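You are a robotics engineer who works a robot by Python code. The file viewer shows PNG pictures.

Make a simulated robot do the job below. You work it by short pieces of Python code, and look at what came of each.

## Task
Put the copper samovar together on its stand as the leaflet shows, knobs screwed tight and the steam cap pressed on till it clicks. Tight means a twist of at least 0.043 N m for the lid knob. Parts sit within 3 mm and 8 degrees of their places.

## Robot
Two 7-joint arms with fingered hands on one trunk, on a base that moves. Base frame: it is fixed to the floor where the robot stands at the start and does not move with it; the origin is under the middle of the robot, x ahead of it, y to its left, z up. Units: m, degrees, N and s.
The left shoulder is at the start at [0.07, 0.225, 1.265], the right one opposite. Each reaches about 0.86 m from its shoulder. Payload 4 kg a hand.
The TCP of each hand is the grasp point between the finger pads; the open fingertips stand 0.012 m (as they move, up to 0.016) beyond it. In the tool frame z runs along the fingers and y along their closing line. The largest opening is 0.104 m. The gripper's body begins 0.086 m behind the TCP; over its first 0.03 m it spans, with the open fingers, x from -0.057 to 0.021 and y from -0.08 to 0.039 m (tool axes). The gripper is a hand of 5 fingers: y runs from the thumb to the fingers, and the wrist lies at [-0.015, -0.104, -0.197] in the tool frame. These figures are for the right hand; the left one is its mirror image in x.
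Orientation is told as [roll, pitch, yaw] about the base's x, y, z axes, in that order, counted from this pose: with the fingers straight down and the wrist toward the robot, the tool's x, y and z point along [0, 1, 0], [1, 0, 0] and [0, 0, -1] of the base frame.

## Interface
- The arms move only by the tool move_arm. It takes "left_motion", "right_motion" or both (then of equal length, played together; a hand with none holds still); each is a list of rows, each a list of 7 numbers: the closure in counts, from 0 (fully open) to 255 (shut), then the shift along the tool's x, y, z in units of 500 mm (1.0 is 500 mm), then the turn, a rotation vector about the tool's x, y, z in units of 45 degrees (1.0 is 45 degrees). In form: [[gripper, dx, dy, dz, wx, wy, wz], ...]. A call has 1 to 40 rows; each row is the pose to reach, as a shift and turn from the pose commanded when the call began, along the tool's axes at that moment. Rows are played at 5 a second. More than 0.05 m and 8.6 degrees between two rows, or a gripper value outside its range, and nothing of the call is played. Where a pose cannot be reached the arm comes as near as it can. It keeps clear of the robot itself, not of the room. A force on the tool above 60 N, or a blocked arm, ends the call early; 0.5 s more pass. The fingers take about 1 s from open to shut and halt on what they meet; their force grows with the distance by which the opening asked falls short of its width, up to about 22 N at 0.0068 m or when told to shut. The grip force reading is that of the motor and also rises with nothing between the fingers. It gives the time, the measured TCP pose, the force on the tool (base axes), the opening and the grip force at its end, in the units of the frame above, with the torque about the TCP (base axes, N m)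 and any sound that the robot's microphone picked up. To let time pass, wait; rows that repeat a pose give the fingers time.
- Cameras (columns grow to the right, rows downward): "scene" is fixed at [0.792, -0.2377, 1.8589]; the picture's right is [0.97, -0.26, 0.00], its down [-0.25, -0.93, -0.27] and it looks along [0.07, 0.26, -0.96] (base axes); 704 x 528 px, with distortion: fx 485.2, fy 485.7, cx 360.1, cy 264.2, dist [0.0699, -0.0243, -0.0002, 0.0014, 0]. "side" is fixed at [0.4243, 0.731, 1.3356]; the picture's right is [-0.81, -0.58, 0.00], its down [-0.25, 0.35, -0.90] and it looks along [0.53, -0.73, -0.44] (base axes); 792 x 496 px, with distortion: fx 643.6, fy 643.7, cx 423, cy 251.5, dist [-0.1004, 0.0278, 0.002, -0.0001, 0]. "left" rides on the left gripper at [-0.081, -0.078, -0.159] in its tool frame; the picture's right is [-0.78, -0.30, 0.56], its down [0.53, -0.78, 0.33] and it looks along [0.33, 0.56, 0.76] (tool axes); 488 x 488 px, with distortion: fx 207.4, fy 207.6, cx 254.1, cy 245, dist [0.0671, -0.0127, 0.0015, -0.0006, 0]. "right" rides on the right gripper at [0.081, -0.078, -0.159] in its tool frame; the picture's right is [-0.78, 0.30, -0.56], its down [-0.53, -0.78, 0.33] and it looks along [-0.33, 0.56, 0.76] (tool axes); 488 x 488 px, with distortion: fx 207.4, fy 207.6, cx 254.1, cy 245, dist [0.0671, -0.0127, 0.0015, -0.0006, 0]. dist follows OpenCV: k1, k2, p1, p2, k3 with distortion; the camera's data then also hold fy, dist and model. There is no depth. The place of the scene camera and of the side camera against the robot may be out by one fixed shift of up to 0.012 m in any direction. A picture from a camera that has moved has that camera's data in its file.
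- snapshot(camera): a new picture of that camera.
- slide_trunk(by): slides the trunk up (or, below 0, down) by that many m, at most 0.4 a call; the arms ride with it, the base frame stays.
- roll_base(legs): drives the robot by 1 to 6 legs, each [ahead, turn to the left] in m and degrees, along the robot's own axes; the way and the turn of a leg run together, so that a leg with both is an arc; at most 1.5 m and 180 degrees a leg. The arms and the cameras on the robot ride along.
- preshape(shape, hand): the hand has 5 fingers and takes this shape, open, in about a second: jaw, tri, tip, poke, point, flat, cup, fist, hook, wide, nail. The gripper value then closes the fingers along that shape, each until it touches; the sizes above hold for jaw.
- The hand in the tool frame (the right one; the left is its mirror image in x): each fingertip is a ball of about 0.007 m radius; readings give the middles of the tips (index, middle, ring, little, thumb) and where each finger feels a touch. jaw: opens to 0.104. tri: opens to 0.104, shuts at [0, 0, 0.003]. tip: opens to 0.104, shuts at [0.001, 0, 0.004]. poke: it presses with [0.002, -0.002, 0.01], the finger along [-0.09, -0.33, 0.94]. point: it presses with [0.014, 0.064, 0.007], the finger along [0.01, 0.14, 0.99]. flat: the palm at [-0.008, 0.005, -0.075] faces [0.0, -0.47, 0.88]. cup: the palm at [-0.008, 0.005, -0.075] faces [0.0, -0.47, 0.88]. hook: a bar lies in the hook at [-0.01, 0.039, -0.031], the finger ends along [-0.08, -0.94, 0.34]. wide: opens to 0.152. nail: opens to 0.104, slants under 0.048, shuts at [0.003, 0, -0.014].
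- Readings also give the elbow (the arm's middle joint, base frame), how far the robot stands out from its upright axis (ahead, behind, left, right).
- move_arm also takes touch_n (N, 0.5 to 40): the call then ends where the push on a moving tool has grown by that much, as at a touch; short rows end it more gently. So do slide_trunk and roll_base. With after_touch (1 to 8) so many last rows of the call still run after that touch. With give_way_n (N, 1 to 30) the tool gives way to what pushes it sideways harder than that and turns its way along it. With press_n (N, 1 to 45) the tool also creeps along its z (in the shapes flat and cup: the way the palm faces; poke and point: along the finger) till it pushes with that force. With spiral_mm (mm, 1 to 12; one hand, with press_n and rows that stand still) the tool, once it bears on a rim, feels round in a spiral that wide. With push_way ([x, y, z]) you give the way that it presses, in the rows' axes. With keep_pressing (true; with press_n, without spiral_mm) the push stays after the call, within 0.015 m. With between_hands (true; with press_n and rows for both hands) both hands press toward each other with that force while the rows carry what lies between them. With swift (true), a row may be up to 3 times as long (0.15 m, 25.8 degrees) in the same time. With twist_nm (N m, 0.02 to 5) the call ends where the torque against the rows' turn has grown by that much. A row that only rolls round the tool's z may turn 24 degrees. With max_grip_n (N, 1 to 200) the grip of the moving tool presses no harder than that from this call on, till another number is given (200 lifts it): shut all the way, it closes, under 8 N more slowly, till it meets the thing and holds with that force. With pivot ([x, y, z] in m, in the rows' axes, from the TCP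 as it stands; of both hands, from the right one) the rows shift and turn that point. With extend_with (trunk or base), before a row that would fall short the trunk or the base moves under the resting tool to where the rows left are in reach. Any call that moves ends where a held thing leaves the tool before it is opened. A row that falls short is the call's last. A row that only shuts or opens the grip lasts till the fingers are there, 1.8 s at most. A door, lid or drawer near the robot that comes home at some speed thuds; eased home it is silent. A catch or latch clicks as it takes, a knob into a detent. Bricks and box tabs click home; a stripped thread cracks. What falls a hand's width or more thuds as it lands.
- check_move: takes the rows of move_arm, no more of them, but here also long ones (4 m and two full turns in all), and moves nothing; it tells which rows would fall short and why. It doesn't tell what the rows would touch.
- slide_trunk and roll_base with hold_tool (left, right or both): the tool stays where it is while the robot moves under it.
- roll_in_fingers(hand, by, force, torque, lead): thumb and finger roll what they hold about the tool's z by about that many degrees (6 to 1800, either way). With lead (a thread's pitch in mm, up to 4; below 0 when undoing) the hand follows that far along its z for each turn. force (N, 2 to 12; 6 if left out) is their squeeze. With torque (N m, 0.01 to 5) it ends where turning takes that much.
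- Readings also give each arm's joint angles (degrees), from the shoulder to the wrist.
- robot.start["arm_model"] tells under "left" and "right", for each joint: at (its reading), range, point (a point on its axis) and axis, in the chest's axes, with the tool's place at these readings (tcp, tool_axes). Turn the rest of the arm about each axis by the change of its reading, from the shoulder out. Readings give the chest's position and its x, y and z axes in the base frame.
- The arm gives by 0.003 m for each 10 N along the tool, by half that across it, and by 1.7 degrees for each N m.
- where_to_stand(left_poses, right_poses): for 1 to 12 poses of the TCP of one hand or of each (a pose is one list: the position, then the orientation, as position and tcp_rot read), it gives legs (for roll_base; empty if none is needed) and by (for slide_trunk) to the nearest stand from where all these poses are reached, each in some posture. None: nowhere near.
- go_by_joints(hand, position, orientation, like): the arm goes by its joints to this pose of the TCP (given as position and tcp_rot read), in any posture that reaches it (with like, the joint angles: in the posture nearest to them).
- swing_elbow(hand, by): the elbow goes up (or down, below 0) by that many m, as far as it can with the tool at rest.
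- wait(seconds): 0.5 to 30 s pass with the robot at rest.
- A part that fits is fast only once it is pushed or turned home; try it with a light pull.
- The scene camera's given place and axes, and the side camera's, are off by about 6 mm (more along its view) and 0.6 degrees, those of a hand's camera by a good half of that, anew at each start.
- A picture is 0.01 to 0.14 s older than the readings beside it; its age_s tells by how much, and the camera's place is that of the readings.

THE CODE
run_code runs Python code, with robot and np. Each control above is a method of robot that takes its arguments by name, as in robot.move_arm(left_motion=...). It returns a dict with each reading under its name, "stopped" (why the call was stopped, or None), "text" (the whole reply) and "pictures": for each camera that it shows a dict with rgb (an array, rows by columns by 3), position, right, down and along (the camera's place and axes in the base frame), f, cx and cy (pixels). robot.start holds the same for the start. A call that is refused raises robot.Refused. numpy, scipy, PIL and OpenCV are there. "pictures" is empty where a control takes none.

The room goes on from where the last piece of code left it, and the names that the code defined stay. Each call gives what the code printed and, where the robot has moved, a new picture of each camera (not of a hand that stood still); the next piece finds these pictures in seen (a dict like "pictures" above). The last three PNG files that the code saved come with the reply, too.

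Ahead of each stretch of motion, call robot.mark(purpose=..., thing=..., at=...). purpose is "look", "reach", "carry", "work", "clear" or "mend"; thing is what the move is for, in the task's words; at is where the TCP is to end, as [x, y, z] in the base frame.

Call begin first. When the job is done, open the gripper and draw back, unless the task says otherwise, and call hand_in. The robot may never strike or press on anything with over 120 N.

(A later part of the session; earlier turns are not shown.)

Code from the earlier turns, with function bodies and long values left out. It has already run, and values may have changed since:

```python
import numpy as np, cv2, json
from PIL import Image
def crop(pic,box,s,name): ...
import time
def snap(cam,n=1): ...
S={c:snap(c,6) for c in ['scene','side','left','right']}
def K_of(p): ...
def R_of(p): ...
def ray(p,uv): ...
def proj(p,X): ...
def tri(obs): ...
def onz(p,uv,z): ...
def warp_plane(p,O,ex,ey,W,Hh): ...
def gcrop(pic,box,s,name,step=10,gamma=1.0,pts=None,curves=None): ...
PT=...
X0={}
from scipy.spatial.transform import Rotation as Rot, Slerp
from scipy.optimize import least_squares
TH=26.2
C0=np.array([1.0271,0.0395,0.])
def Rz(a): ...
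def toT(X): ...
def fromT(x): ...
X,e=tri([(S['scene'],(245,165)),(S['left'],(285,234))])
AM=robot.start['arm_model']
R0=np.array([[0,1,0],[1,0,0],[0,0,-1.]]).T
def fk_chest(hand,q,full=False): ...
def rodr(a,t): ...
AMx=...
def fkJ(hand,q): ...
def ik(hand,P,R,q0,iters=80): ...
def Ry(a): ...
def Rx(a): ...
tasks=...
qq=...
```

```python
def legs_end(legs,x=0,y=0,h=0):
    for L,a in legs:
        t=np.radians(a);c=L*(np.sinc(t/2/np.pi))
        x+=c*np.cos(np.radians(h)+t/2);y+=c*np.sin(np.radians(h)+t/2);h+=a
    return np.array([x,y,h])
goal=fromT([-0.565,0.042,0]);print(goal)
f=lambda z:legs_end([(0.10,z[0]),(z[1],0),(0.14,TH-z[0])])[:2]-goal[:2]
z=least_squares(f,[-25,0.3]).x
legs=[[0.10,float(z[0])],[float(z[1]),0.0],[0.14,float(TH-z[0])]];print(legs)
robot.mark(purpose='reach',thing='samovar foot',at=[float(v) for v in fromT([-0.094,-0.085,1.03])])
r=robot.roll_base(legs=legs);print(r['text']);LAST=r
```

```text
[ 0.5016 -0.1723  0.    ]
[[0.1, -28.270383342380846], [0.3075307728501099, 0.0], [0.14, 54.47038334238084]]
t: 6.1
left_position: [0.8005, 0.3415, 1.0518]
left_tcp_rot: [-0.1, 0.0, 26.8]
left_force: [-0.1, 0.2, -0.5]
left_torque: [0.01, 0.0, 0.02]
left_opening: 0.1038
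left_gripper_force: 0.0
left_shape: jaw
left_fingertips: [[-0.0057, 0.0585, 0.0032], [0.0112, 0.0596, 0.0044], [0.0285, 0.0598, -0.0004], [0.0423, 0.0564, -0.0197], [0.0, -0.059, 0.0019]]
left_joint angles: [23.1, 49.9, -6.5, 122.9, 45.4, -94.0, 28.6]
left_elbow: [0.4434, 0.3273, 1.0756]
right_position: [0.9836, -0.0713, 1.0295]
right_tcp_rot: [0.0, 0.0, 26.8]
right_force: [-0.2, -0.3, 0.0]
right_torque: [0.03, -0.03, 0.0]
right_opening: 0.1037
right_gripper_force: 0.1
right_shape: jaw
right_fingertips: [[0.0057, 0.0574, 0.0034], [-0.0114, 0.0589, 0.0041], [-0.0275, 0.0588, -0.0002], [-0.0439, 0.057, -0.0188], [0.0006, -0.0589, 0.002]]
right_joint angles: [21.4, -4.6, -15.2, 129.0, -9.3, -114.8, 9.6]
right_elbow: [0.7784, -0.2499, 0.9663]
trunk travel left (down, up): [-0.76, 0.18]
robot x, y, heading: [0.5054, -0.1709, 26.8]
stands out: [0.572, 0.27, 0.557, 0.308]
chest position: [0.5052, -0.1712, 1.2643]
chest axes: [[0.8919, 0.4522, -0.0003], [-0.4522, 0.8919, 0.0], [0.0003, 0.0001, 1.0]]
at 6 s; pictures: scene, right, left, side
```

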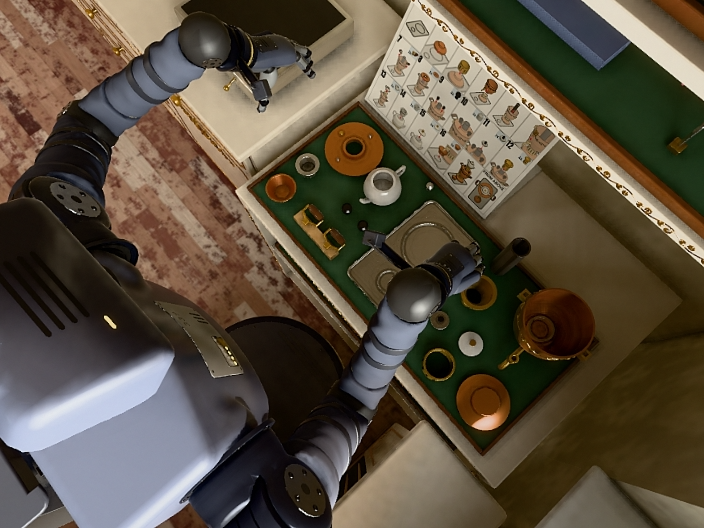

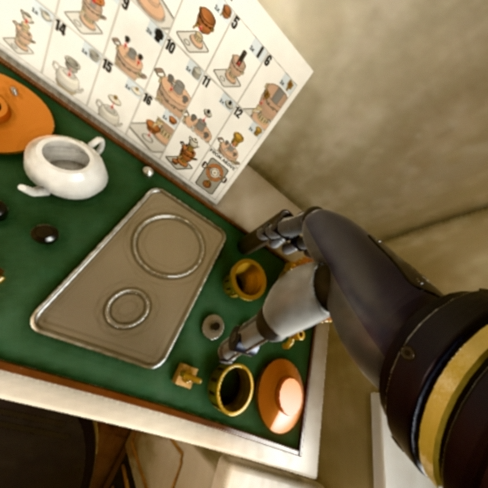

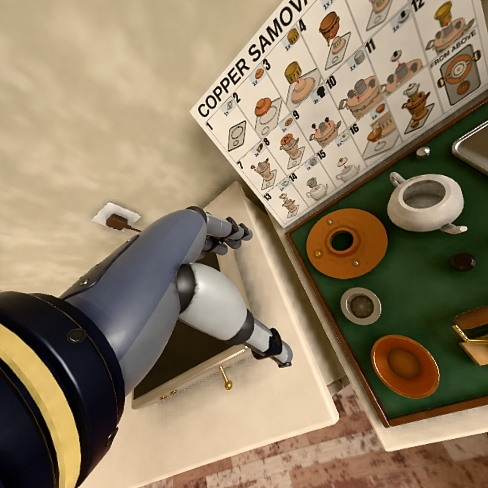

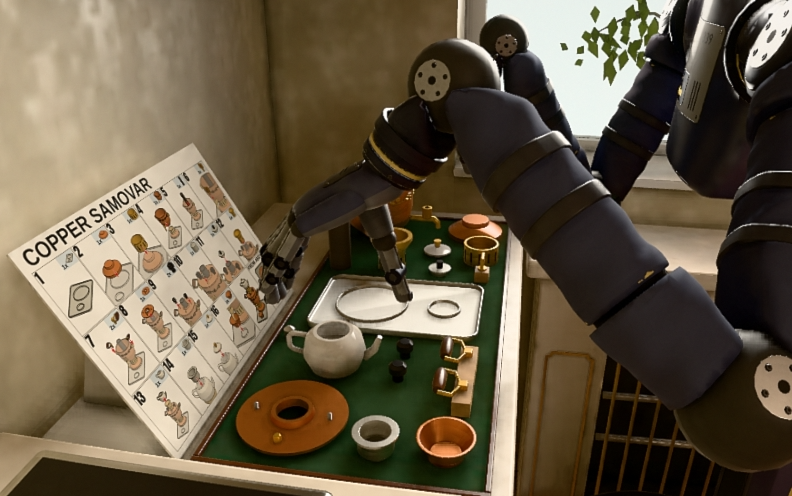

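```python
S1={c:snap(c,4) for c in ['scene','side','left','right']}
for c in ['left','right']: print(S1[c]['position'],seen[c]['position'],S1[c]['along'])
ptsR=[proj(S1['right'],X) for X in X0.values()]
gcrop(S1['right'],(0,120,250,380),6,'a.png',gamma=0.8,pts=ptsR)
gcrop(S1['right'],(150,230,340,460),6,'b.png',gamma=0.7,pts=ptsR)
gcrop(S1['left'],(275,130,488,430),5,'c.png',gamma=0.7,pts=[proj(S1['left'],X) for X in X0.values()]);
```

```text
[0.7669 0.2314 1.2111] [0.7669 0.2314 1.2111] [ 0.3454  0.5486 -0.7614]
[ 0.8788 -0.0342  1.1884] [ 0.8788 -0.0342  1.1884] [ 0.6463 -0.0492 -0.7615]
at 6 s; pictures: a.png, b.png, c.png
```

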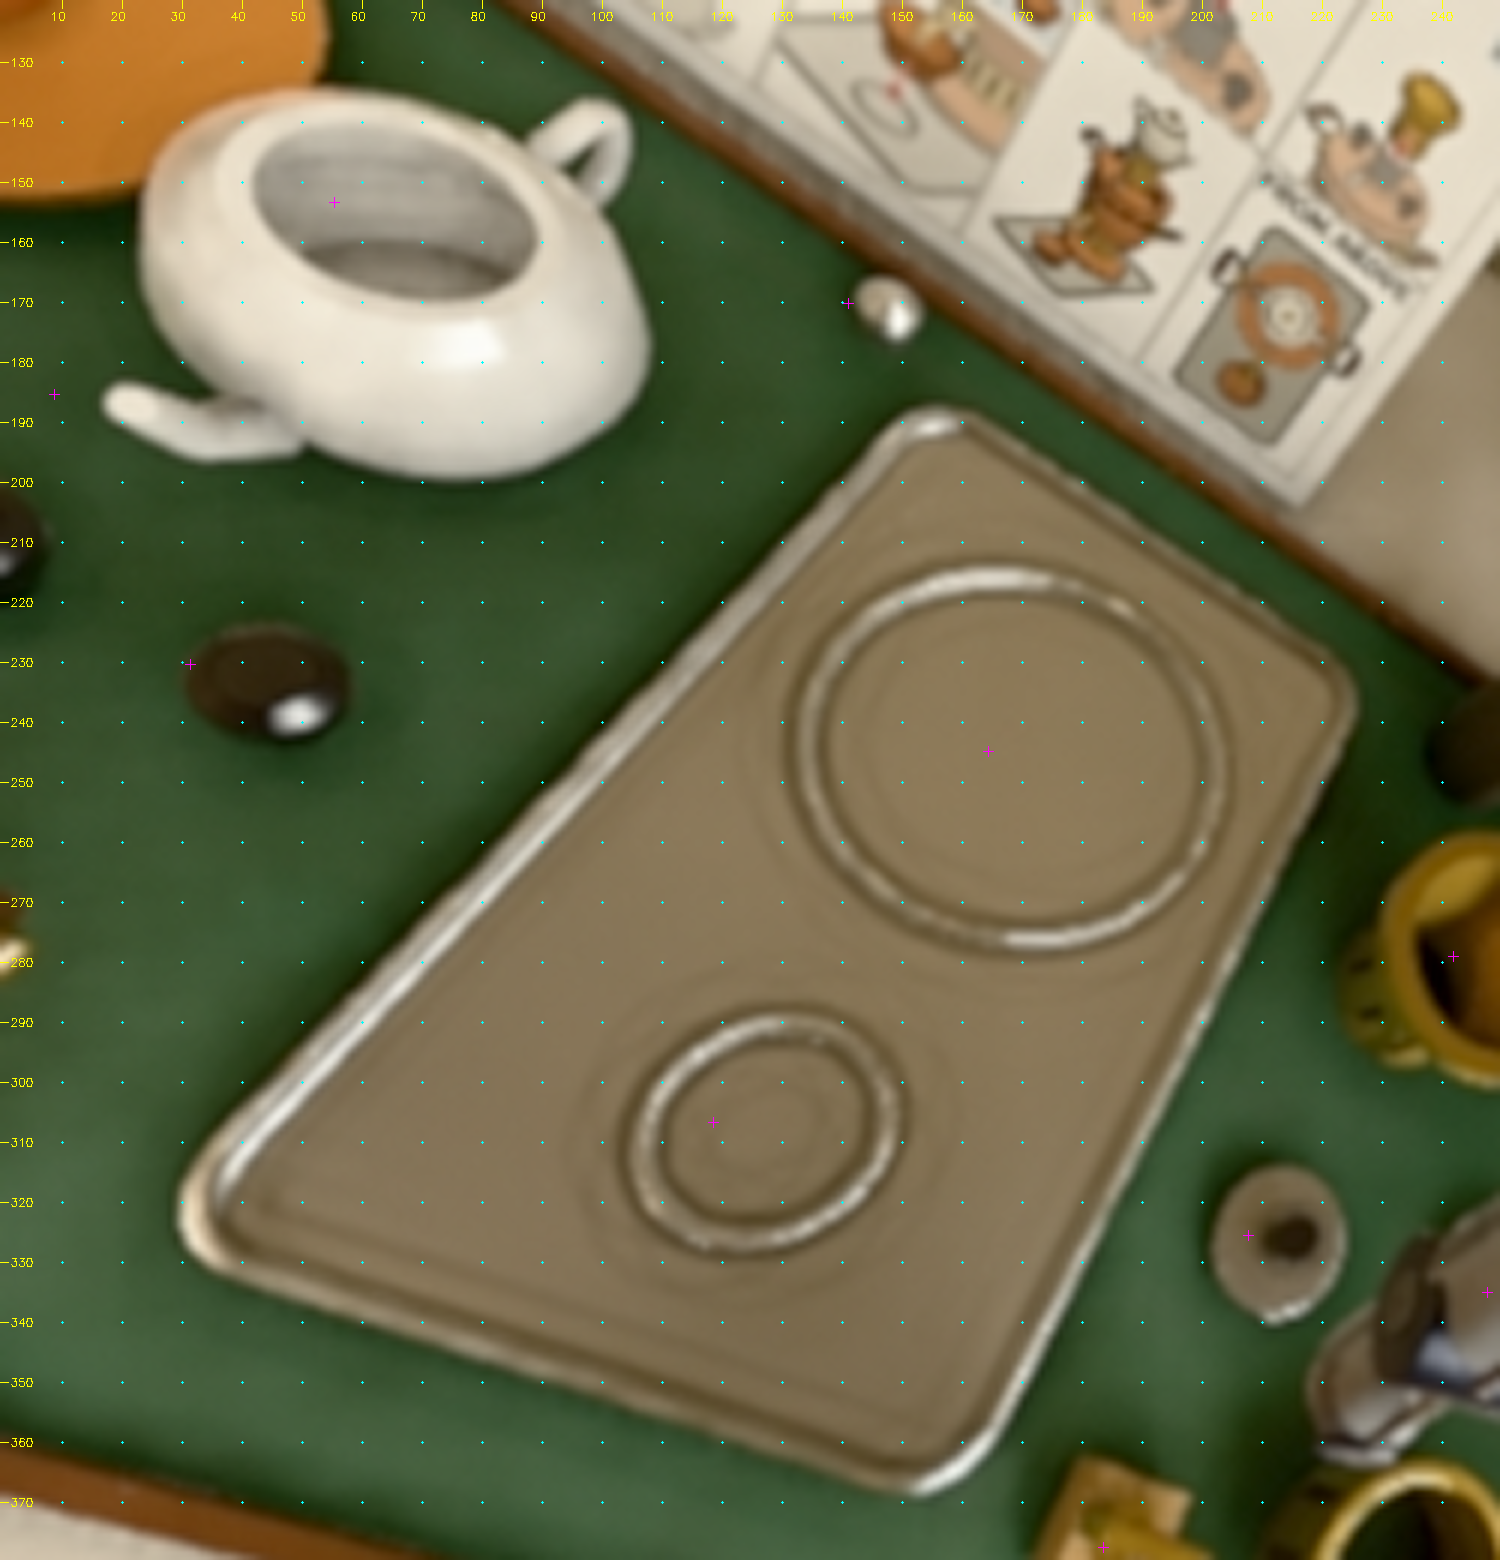

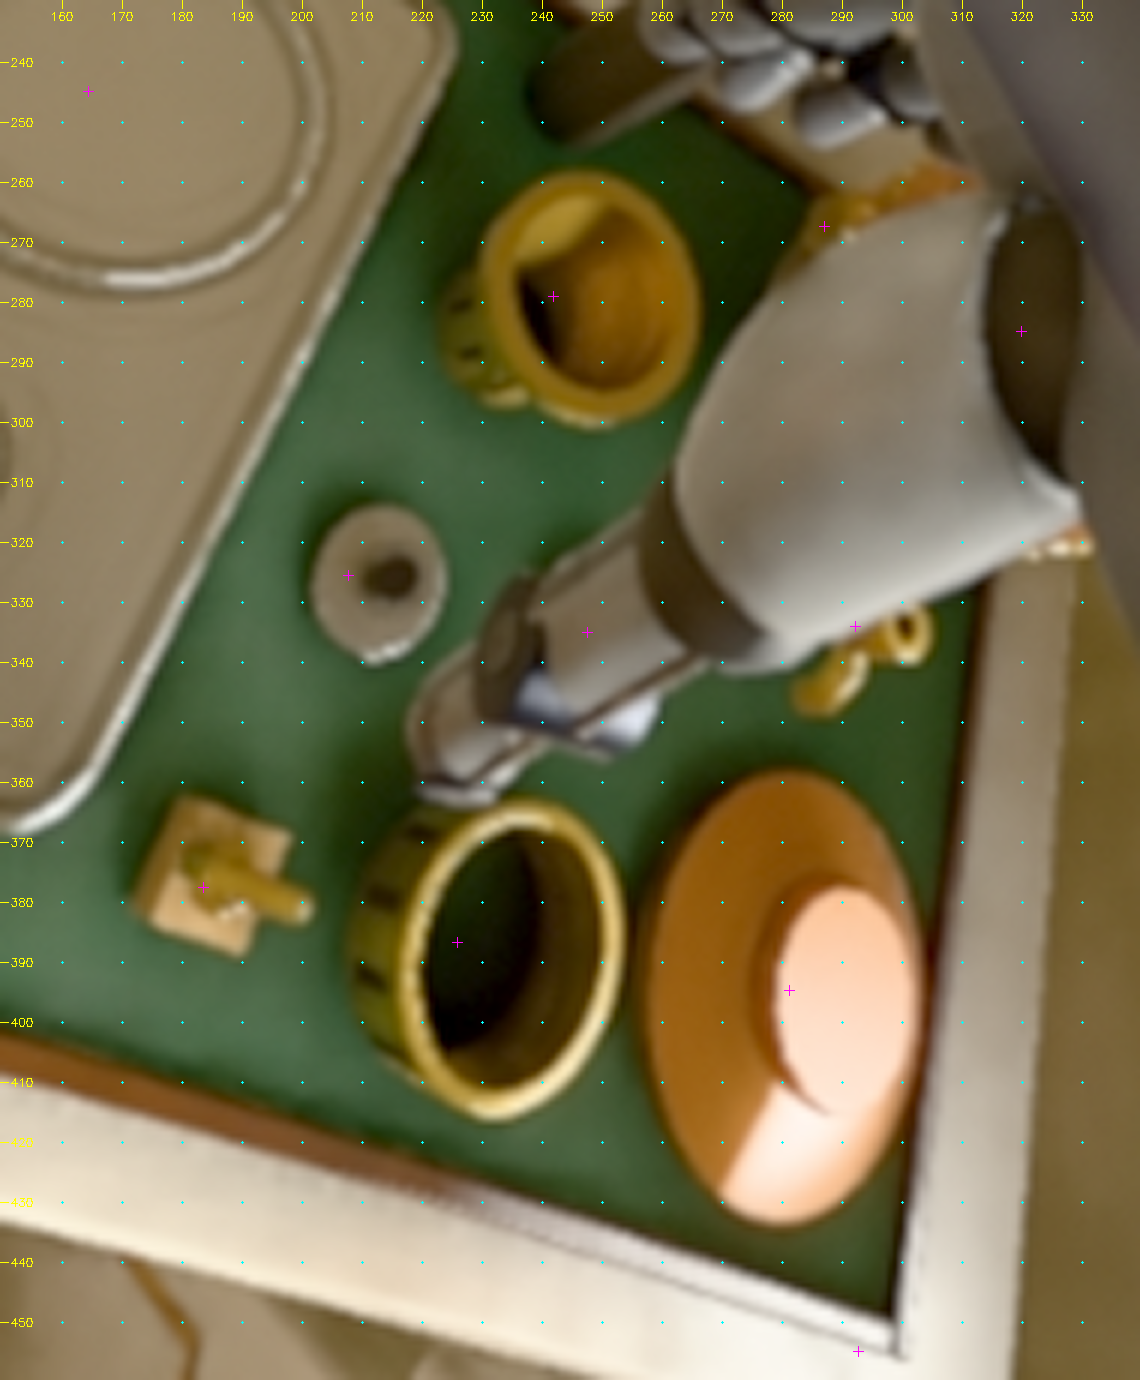

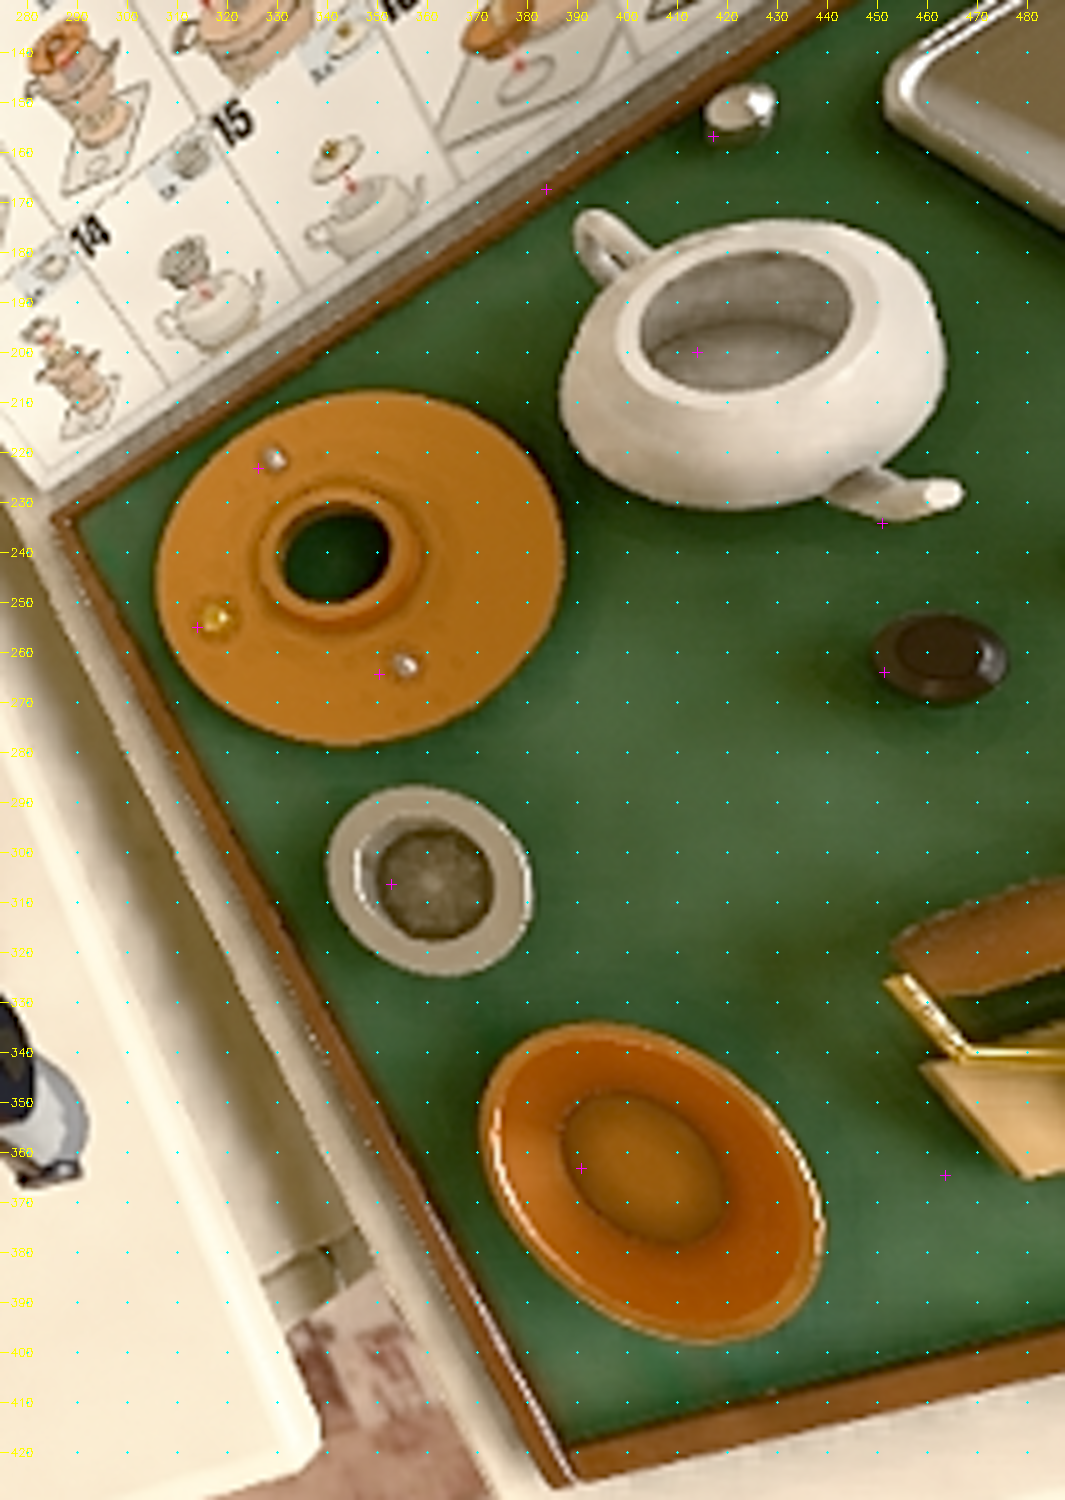

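```python
from scipy.ndimage import map_coordinates, gaussian_filter1d
from scipy.sparse import lil_matrix
PICS={}   # name -> raw picture dict with 'cam'
def addpic(name,p,cam,stand=1,sig=1.0):
    q=dict(p);q['cam']=cam;q['stand']=stand;q['sig']=sig
    for k in ('position','right','down','along','dist'): q[k]=np.array(q[k],float)
    U,_,V=np.linalg.svd(R_of(q));R=U@V;q['right'],q['down'],q['along']=R
    PICS[name]=q;return name
addpic('scene',S['scene'],'scene');addpic('side',S['side'],'side')
addpic('r0',S['right'],'right',0);addpic('l0',S['left'],'left',0);addpic('r1',S1['right'],'right');addpic('l1',S1['left'],'left')
PAR={'cam:'+c:np.zeros(6) for c in ('scene','side','left','right')}
PAR['stand0']=np.zeros(3)
def cam(name,P=None):
    P=PAR if P is None else P
    p=PICS[name];q=dict(p);R=R_of(p);pos=p['position']
    d=P['cam:'+p['cam']]
    pos=pos+d[:3]@R;R=Rot.from_rotvec(d[3:]).as_matrix()@R
    n=P.get('pic:'+name)
    if n is not None:
        piv=p['position']+0.19*p['along']
        Rn=Rot.from_rotvec(n[3:]).as_matrix();pos=piv+Rn@(pos-piv)+n[:3];R=R@Rn.T
    if p['stand']==0:
        s=P['stand0'];Rs=Rz(np.degrees(s[2]));pos=Rs@pos+np.r_[s[:2],0];R=R@Rs.T
    # table frame
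    T=Rz(TH);q['position']=(pos-C0)@T;R=R@T;q['right'],q['down'],q['along']=R
    return q
OBS=[]  # (kind,entity,pic,uv,sigma)
def addpt(e,pic,uv,sig=0.6):
    global OBS
    OBS=[o for o in OBS if not(o[1]=='pt:'+e and o[2]==pic)]
    OBS.append(('pt','pt:'+e,pic,np.array(uv,float),sig))
def circ_pts(c,ang): return np.c_[c[0]+c[3]*np.cos(ang),c[1]+c[3]*np.sin(ang),np.full(len(ang),c[2])]
def circ_res(p,c,uv,nrm=None):
    d=ray(p,uv).reshape(-1,3) if nrm is None else nrm@R_of(p)
    X=p['position']+d*((c[2]-p['position'][2])/d[:,2])[:,None]
    a=np.arctan2(X[:,1]-c[1],X[:,0]-c[0])
    for it in range(2):
        q=proj(p,circ_pts(c,a));t=(proj(p,circ_pts(c,a+1e-3))-q)/1e-3;L=np.linalg.norm(t,axis=1)
        if it==0: a=a+np.clip(((uv-q)*t).sum(1)/L**2,-.3,.3)
    t/=L[:,None]
    return (uv-q)[:,0]*t[:,1]-(uv-q)[:,1]*t[:,0]
EXTRA=[]  # (keys, fn(P)->residuals)
def BA(free=None,verbose=True):
    for n,p in PICS.items():
        if p['cam'] in('left','right') and 'pic:'+n not in PAR: PAR['pic:'+n]=np.zeros(6)
    used=set(o[1] for o in OBS)|set(k for ks,f in EXTRA for k in ks)
    keys=[k for k in PAR if (k in used or k.startswith(('cam:','pic:','stand'))) and (free is None or k in free)]
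    off={};n=0
    for k in keys: off[k]=n;n+=len(PAR[k])
    def unpack(x):
        P=dict(PAR)
        for k in keys:P[k]=x[off[k]:off[k]+len(PAR[k])]
        return P
    blocks=[]
    for o in OBS:
        kind,e,pic,uv,sig=o;p=PICS[pic]
        deps=[e,'cam:'+p['cam'],'pic:'+pic]+(['stand0'] if p['stand']==0 else [])
        if not any(d in off for d in deps): continue
        if kind=='pt': f=lambda P,C,e=e,pic=pic,uv=uv,sig=sig:(proj(C(pic),P[e])-uv)/sig
        else:
            nr=ray(p,uv).reshape(-1,3)@R_of(p).T
            f=lambda P,C,e=e,pic=pic,uv=uv,sig=sig,nr=nr:circ_res(C(pic),P[e],uv,nr)/sig
        blocks.append((deps,f,True,o))
    for k in keys:
        if k in('cam:scene','cam:side'): s=np.r_[[.011]*3,[np.radians(.6)]*3]
        elif k.startswith('cam:'): s=np.r_[.002,.002,.003,[np.radians(.35)]*3]
        elif k.startswith('pic:'): s=np.r_[[.0004]*3,[np.radians(.06)]*3]*PICS[k[4:]]['sig']
        elif k=='stand0': s=np.array([.003,.003,np.radians(.3)])
        else: continue
        blocks.append(([k],lambda P,C,k=k,s=s:P[k]/s,False,None))
    for ks,f in EXTRA:
        if any(k in off for k in ks): blocks.append((ks,f,False,None))
    def mkC(P):
        ch={}
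        def C(n):
            if n not in ch: ch[n]=cam(n,P)
            return ch[n]
        return C
    x=np.concatenate([PAR[k] for k in keys]).astype(float)
    for it in range(8):
        P=unpack(x);C=mkC(P);rs=[np.atleast_1d(b[1](P,C)) for b in blocks]
        idx=np.cumsum([0]+[len(r) for r in rs]);J=np.zeros((idx[-1],n))
        for k in keys:
            bs=[i for i,b in enumerate(blocks) if k in b[0]]
            for j in range(len(PAR[k])):
                x2=x.copy();x2[off[k]+j]+=1e-6;P2=unpack(x2);C2=mkC(P2) if k.startswith(('cam:','pic:','stand')) else C
                for i in bs: J[idx[i]:idx[i+1],off[k]+j]=(np.atleast_1d(blocks[i][1](P2,C2))-rs[i])/1e-6
        w=[]
        for b,r in zip(blocks,rs):
            if not b[2]: w.append(np.ones(len(r)))
            else:
                px=np.abs(r*b[3][4]);w.append(1/np.sqrt(1+(px/(0.5 if b[3][0]=='c' else 1.2))**2) if it>1 or free is not None else np.ones(len(r))/np.sqrt(1+(px/8)**2))
        w=np.concatenate(w);r=np.concatenate(rs)
        A=(J*w[:,None]).T@(J*w[:,None])+np.eye(n)*1.0
        dx=-np.linalg.solve(A,(J*w[:,None]).T@(r*w));x+=dx
        if np.abs(dx).max()<3e-5 and it>2:break
    P=unpack(x);cov=np.sqrt(np.diag(np.linalg.inv(A)))
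    global SD
    SD=globals().get('SD',{})
    for k in keys: PAR[k]=P[k].copy();SD[k]=cov[off[k]:off[k]+len(PAR[k])]
    if verbose:
        for k in keys:
            if k.startswith('cam:'): print(k,(PAR[k][:3]*1e3).round(1),np.degrees(PAR[k][3:]).round(2),'sd',(SD[k][:3]*1e3).round(1),np.degrees(SD[k][3:]).round(2))
        C=mkC(PAR)
        for b in blocks:
            if b[2]:
                r=b[1](PAR,C)*b[3][4]
                if np.median(np.abs(r))>(0.9 if b[3][0]=='pt' else 0.35): print('  large',b[3][1],b[3][2],np.median(np.abs(r)).round(2))
for k,o in PT.items():
    PAR['pt:'+k]=toT(X0[k])
    for c,uv in o.items(): addpt(k,c,uv)
for k,uv in dict(knob2=(42.5,231.3),spout=(21.2,186.7),dampk=(215.5,325.7),tap=(300.8,334.2),matFR=(300,456),crown=(248,279.3),neck=(235,389.5),foot=(290.7,396.2),bigring=(168.5,245),smallring=(127.3,308),pot=(65.7,155),cap=(147,170.5)).items(): addpt(k,'r1',uv)
for k,uv in dict(studA=(329.3,221),studB=(355.7,262.5),vent=(317.5,253),knob1=(461.8,259.3),spout=(463.3,228.2),pot=(423.8,193.6),strainer=(360.3,305.6),bowl=(403.5,364.5),cap=(422.5,151.8),blkL=(480,365.3)).items(): addpt(k,'l1',uv)
t0=time.time();BA();print(time.time()-t0)
for k in PT: print(k,PAR['pt:'+k],SD['pt:'+k])
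```

```text
cam:scene [5.2 4.5 0.5] [ 0.06 -0.11  0.79] sd [7.  6.1 6.5] [0.32 0.38 0.23]
cam:side [ -1.7 -13.7  -2.5] [-0.05 -0.18  0.27] sd [4.5 5.4 6.8] [0.29 0.25 0.33]
cam:left [-0.2 -0.5  1.8] [-0.31 -0.12 -0.08] sd [1.8 1.8 2.3] [0.27 0.28 0.25]
cam:right [-0.5  0.7 -1.3] [-0.05  0.11  0.16] sd [1.8 1.8 2.3] [0.26 0.28 0.23]
  large pt:bigring r1 0.92
0.5387299060821533
studA [0.0775 0.2849 0.828 ] [0.0033 0.0026 0.0044]
studB [-0.0199  0.288   0.8284] [0.0028 0.0025 0.0043]
vent [0.0314 0.3361 0.824 ] [0.0031 0.0028 0.0044]
knob1 [-0.0822  0.1802  0.8352] [0.0024 0.0023 0.0042]
knob2 [-0.0818  0.1254  0.8346] [0.0024 0.0022 0.0041]
tlidk [-0.078  -0.2214  0.8355] [0.0029 0.0041 0.0046]
dampk [-0.0931 -0.1429  0.8311] [0.0027 0.0034 0.0044]
tap [-0.0461 -0.2939  0.8739] [0.0031 0.0046 0.0044]
spout [-0.0545  0.1628  0.8633] [0.0024 0.0021 0.0038]
blkL [-0.1877  0.2431  0.83  ] [0.0023 0.0023 0.0043]
blkR [-0.1868  0.11    0.8268] [0.0024 0.0025 0.0043]
matFR [-0.2125 -0.3937  0.8169] [0.0031 0.0055 0.005 ]
pipe [ 0.0906 -0.1416  0.9562] [0.0035 0.0035 0.0037]
body [ 0.0514 -0.2931  0.925 ] [0.0036 0.0046 0.0043]
crown [-0.0046 -0.152   0.8706] [0.003  0.0034 0.0042]
neck [-0.1628 -0.2091  0.8433] [0.0026 0.0039 0.0045]
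foot [-0.1412 -0.3217  0.8444] [0.0029 0.0048 0.0047]
bigring [-0.0012 -0.0073  0.8141] [0.0029 0.0027 0.0044]
smallring [-0.1201 -0.0095  0.8141] [0.0025 0.0026 0.0043]
pot [0.0104 0.1637 0.8677] [0.0028 0.0022 0.0039]
strainer [-0.0848  0.3187  0.8362] [0.0025 0.0026 0.0043]
bowl [-0.1673  0.3124  0.8349] [0.0023 0.0025 0.0043]
cap [0.101  0.1009 0.8205] [0.0034 0.0024 0.0044]
lug [ 0.0499 -0.2156  0.9099] [0.0034 0.004  0.0041]
key [-0.1707 -0.1333  0.8547] [0.0026 0.0035 0.0042]
at 6 s; pictures: none, as the robot has not moved
```

```python
def sample(img,uv): return np.stack([map_coordinates(img[...,i],[uv[...,1],uv[...,0]],order=3,mode='nearest',prefilter=False) for i in range(3)],-1)
from scipy.ndimage import spline_filter
_SP={}
def spl(pic):
    if pic not in _SP:
        a=(PICS[pic]['rgb']/255.)**1.0*255
        _SP[pic]=np.stack([spline_filter(a[...,i],3) for i in range(3)],-1)
    return _SP[pic]
def edges(e,pic,arcs=((0,360),),w=2.0,mode='edge',n=48,thr=6,sig=None,add=True,c=None):
    global OBS
    p=cam(pic);c=PAR['c:'+e] if c is None else c;img=spl(pic)
    a=np.radians(np.concatenate([np.arange(a0,a1,360/n) for a0,a1 in arcs]))
    q=proj(p,circ_pts(c,a));t=proj(p,circ_pts(c,a+1e-3))-q;t/=np.linalg.norm(t,axis=1)[:,None];nr=np.c_[t[:,1],-t[:,0]]
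    s=np.arange(-w-3,w+3.01,0.125)
    prof=sum(sample(img,q[:,None]+s[None,:,None]*nr[:,None]+k*t[:,None]) for k in(-.7,0,.7))/3
    out=[]
    for i in range(len(a)):
        if not(3<q[i,0]<img.shape[1]-4 and 3<q[i,1]<img.shape[0]-4):continue
        if mode=='edge': g=np.linalg.norm(gaussian_filter1d(prof[i],2.5,axis=0,order=1),axis=1)*8
        elif mode=='bright': g=-gaussian_filter1d(prof[i].mean(1),8,order=2,truncate=3)*64*2;g-=0
        elif mode=='dark': g=gaussian_filter1d(prof[i].mean(1),8,order=2,truncate=3)*64*2
        ks=[k for k in range(1,len(s)-1) if abs(s[k])<=w and g[k]>g[k-1] and g[k]>=g[k+1] and g[k]>thr]
        if not ks:continue
        k=max(ks,key=lambda k:g[k]*np.exp(-.5*(s[k]/(0.7*w))**2))
        d=0.5*(g[k-1]-g[k+1])/(g[k-1]-2*g[k]+g[k+1])
        out.append(q[i]+(s[k]+0.125*d)*nr[i])
    out=np.array(out)
    if add:
        OBS=[o for o in OBS if not(o[1]=='c:'+e and o[2]==pic)]
        if len(out)>4: OBS.append(('c','c:'+e,pic,out,(0.15*np.sqrt(len(out))*0.7) if sig is None else sig))
    return out
def show(pic,box,s,name,ents=None,gamma=0.75,step=20,extra=None,obs=True):
    p=cam(pic);cs=[]
    for k in PAR:
        if k.startswith('c:') and (ents is None or k[2:] in ents): cs.append(proj(p,circ_pts(PAR[k],np.radians(np.arange(0,360,6)))))
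    for c in (extra or []):
        c=np.array(c);cs.append(proj(p,circ_pts(c,np.radians(np.arange(0,360,6))) if c.ndim==1 else c))
    im=gcrop(PICS[pic],box,s,None,step=step,gamma=gamma,curves=cs)
    x0,y0=max(box[0],0),max(box[1],0)
    if obs:
        for o in OBS:
            if o[2]==pic and (ents is None or o[1].split(':')[1] in ents):
                for u,v in o[3].reshape(-1,2): cv2.circle(im,(int(round((u-x0+.5)*s-.5)),int(round((v-y0+.5)*s-.5))),2,(255,0,255),1)
    if name: Image.fromarray(im).save(name)
    return im
def setc(e,pt,r,dz=0): PAR['c:'+e]=np.r_[(PAR['pt:'+pt] if isinstance(pt,str) else np.array(pt))+[0,0,dz],r]
lidc=(PAR['pt:studA']+PAR['pt:studB'])/2
setc('lidO',lidc,0.068,-0.010);setc('lidI',lidc,0.019,0.001)
setc('strO','strainer',0.0275);setc('strI','strainer',0.018);setc('bowlO','bowl',0.0345);setc('potI','pot',0.0215)
setc('crownO','crown',0.037);setc('crownI','crown',0.029);setc('neckO','neck',0.035);setc('neckI','neck',0.0295)
setc('footT','foot',0.028);setc('footO','foot',0.055,-0.025);setc('bodyO','body',0.067);setc('pipeO','pipe',0.017)
setc('dampO','dampk',0.02,-0.014);setc('tlidO','tlidk',0.026,-0.02);setc('ringB','bigring',0.058);setc('ringS','smallring',0.026)
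show('scene',(250,110,610,440),4,'a.png',obs=False);show('side',(220,160,520,480),4.5,'b.png',obs=False);show('r1',(0,120,330,450),4,'c.png',obs=False);
```

```text
at 6 s; pictures: a.png, b.png, c.png
```

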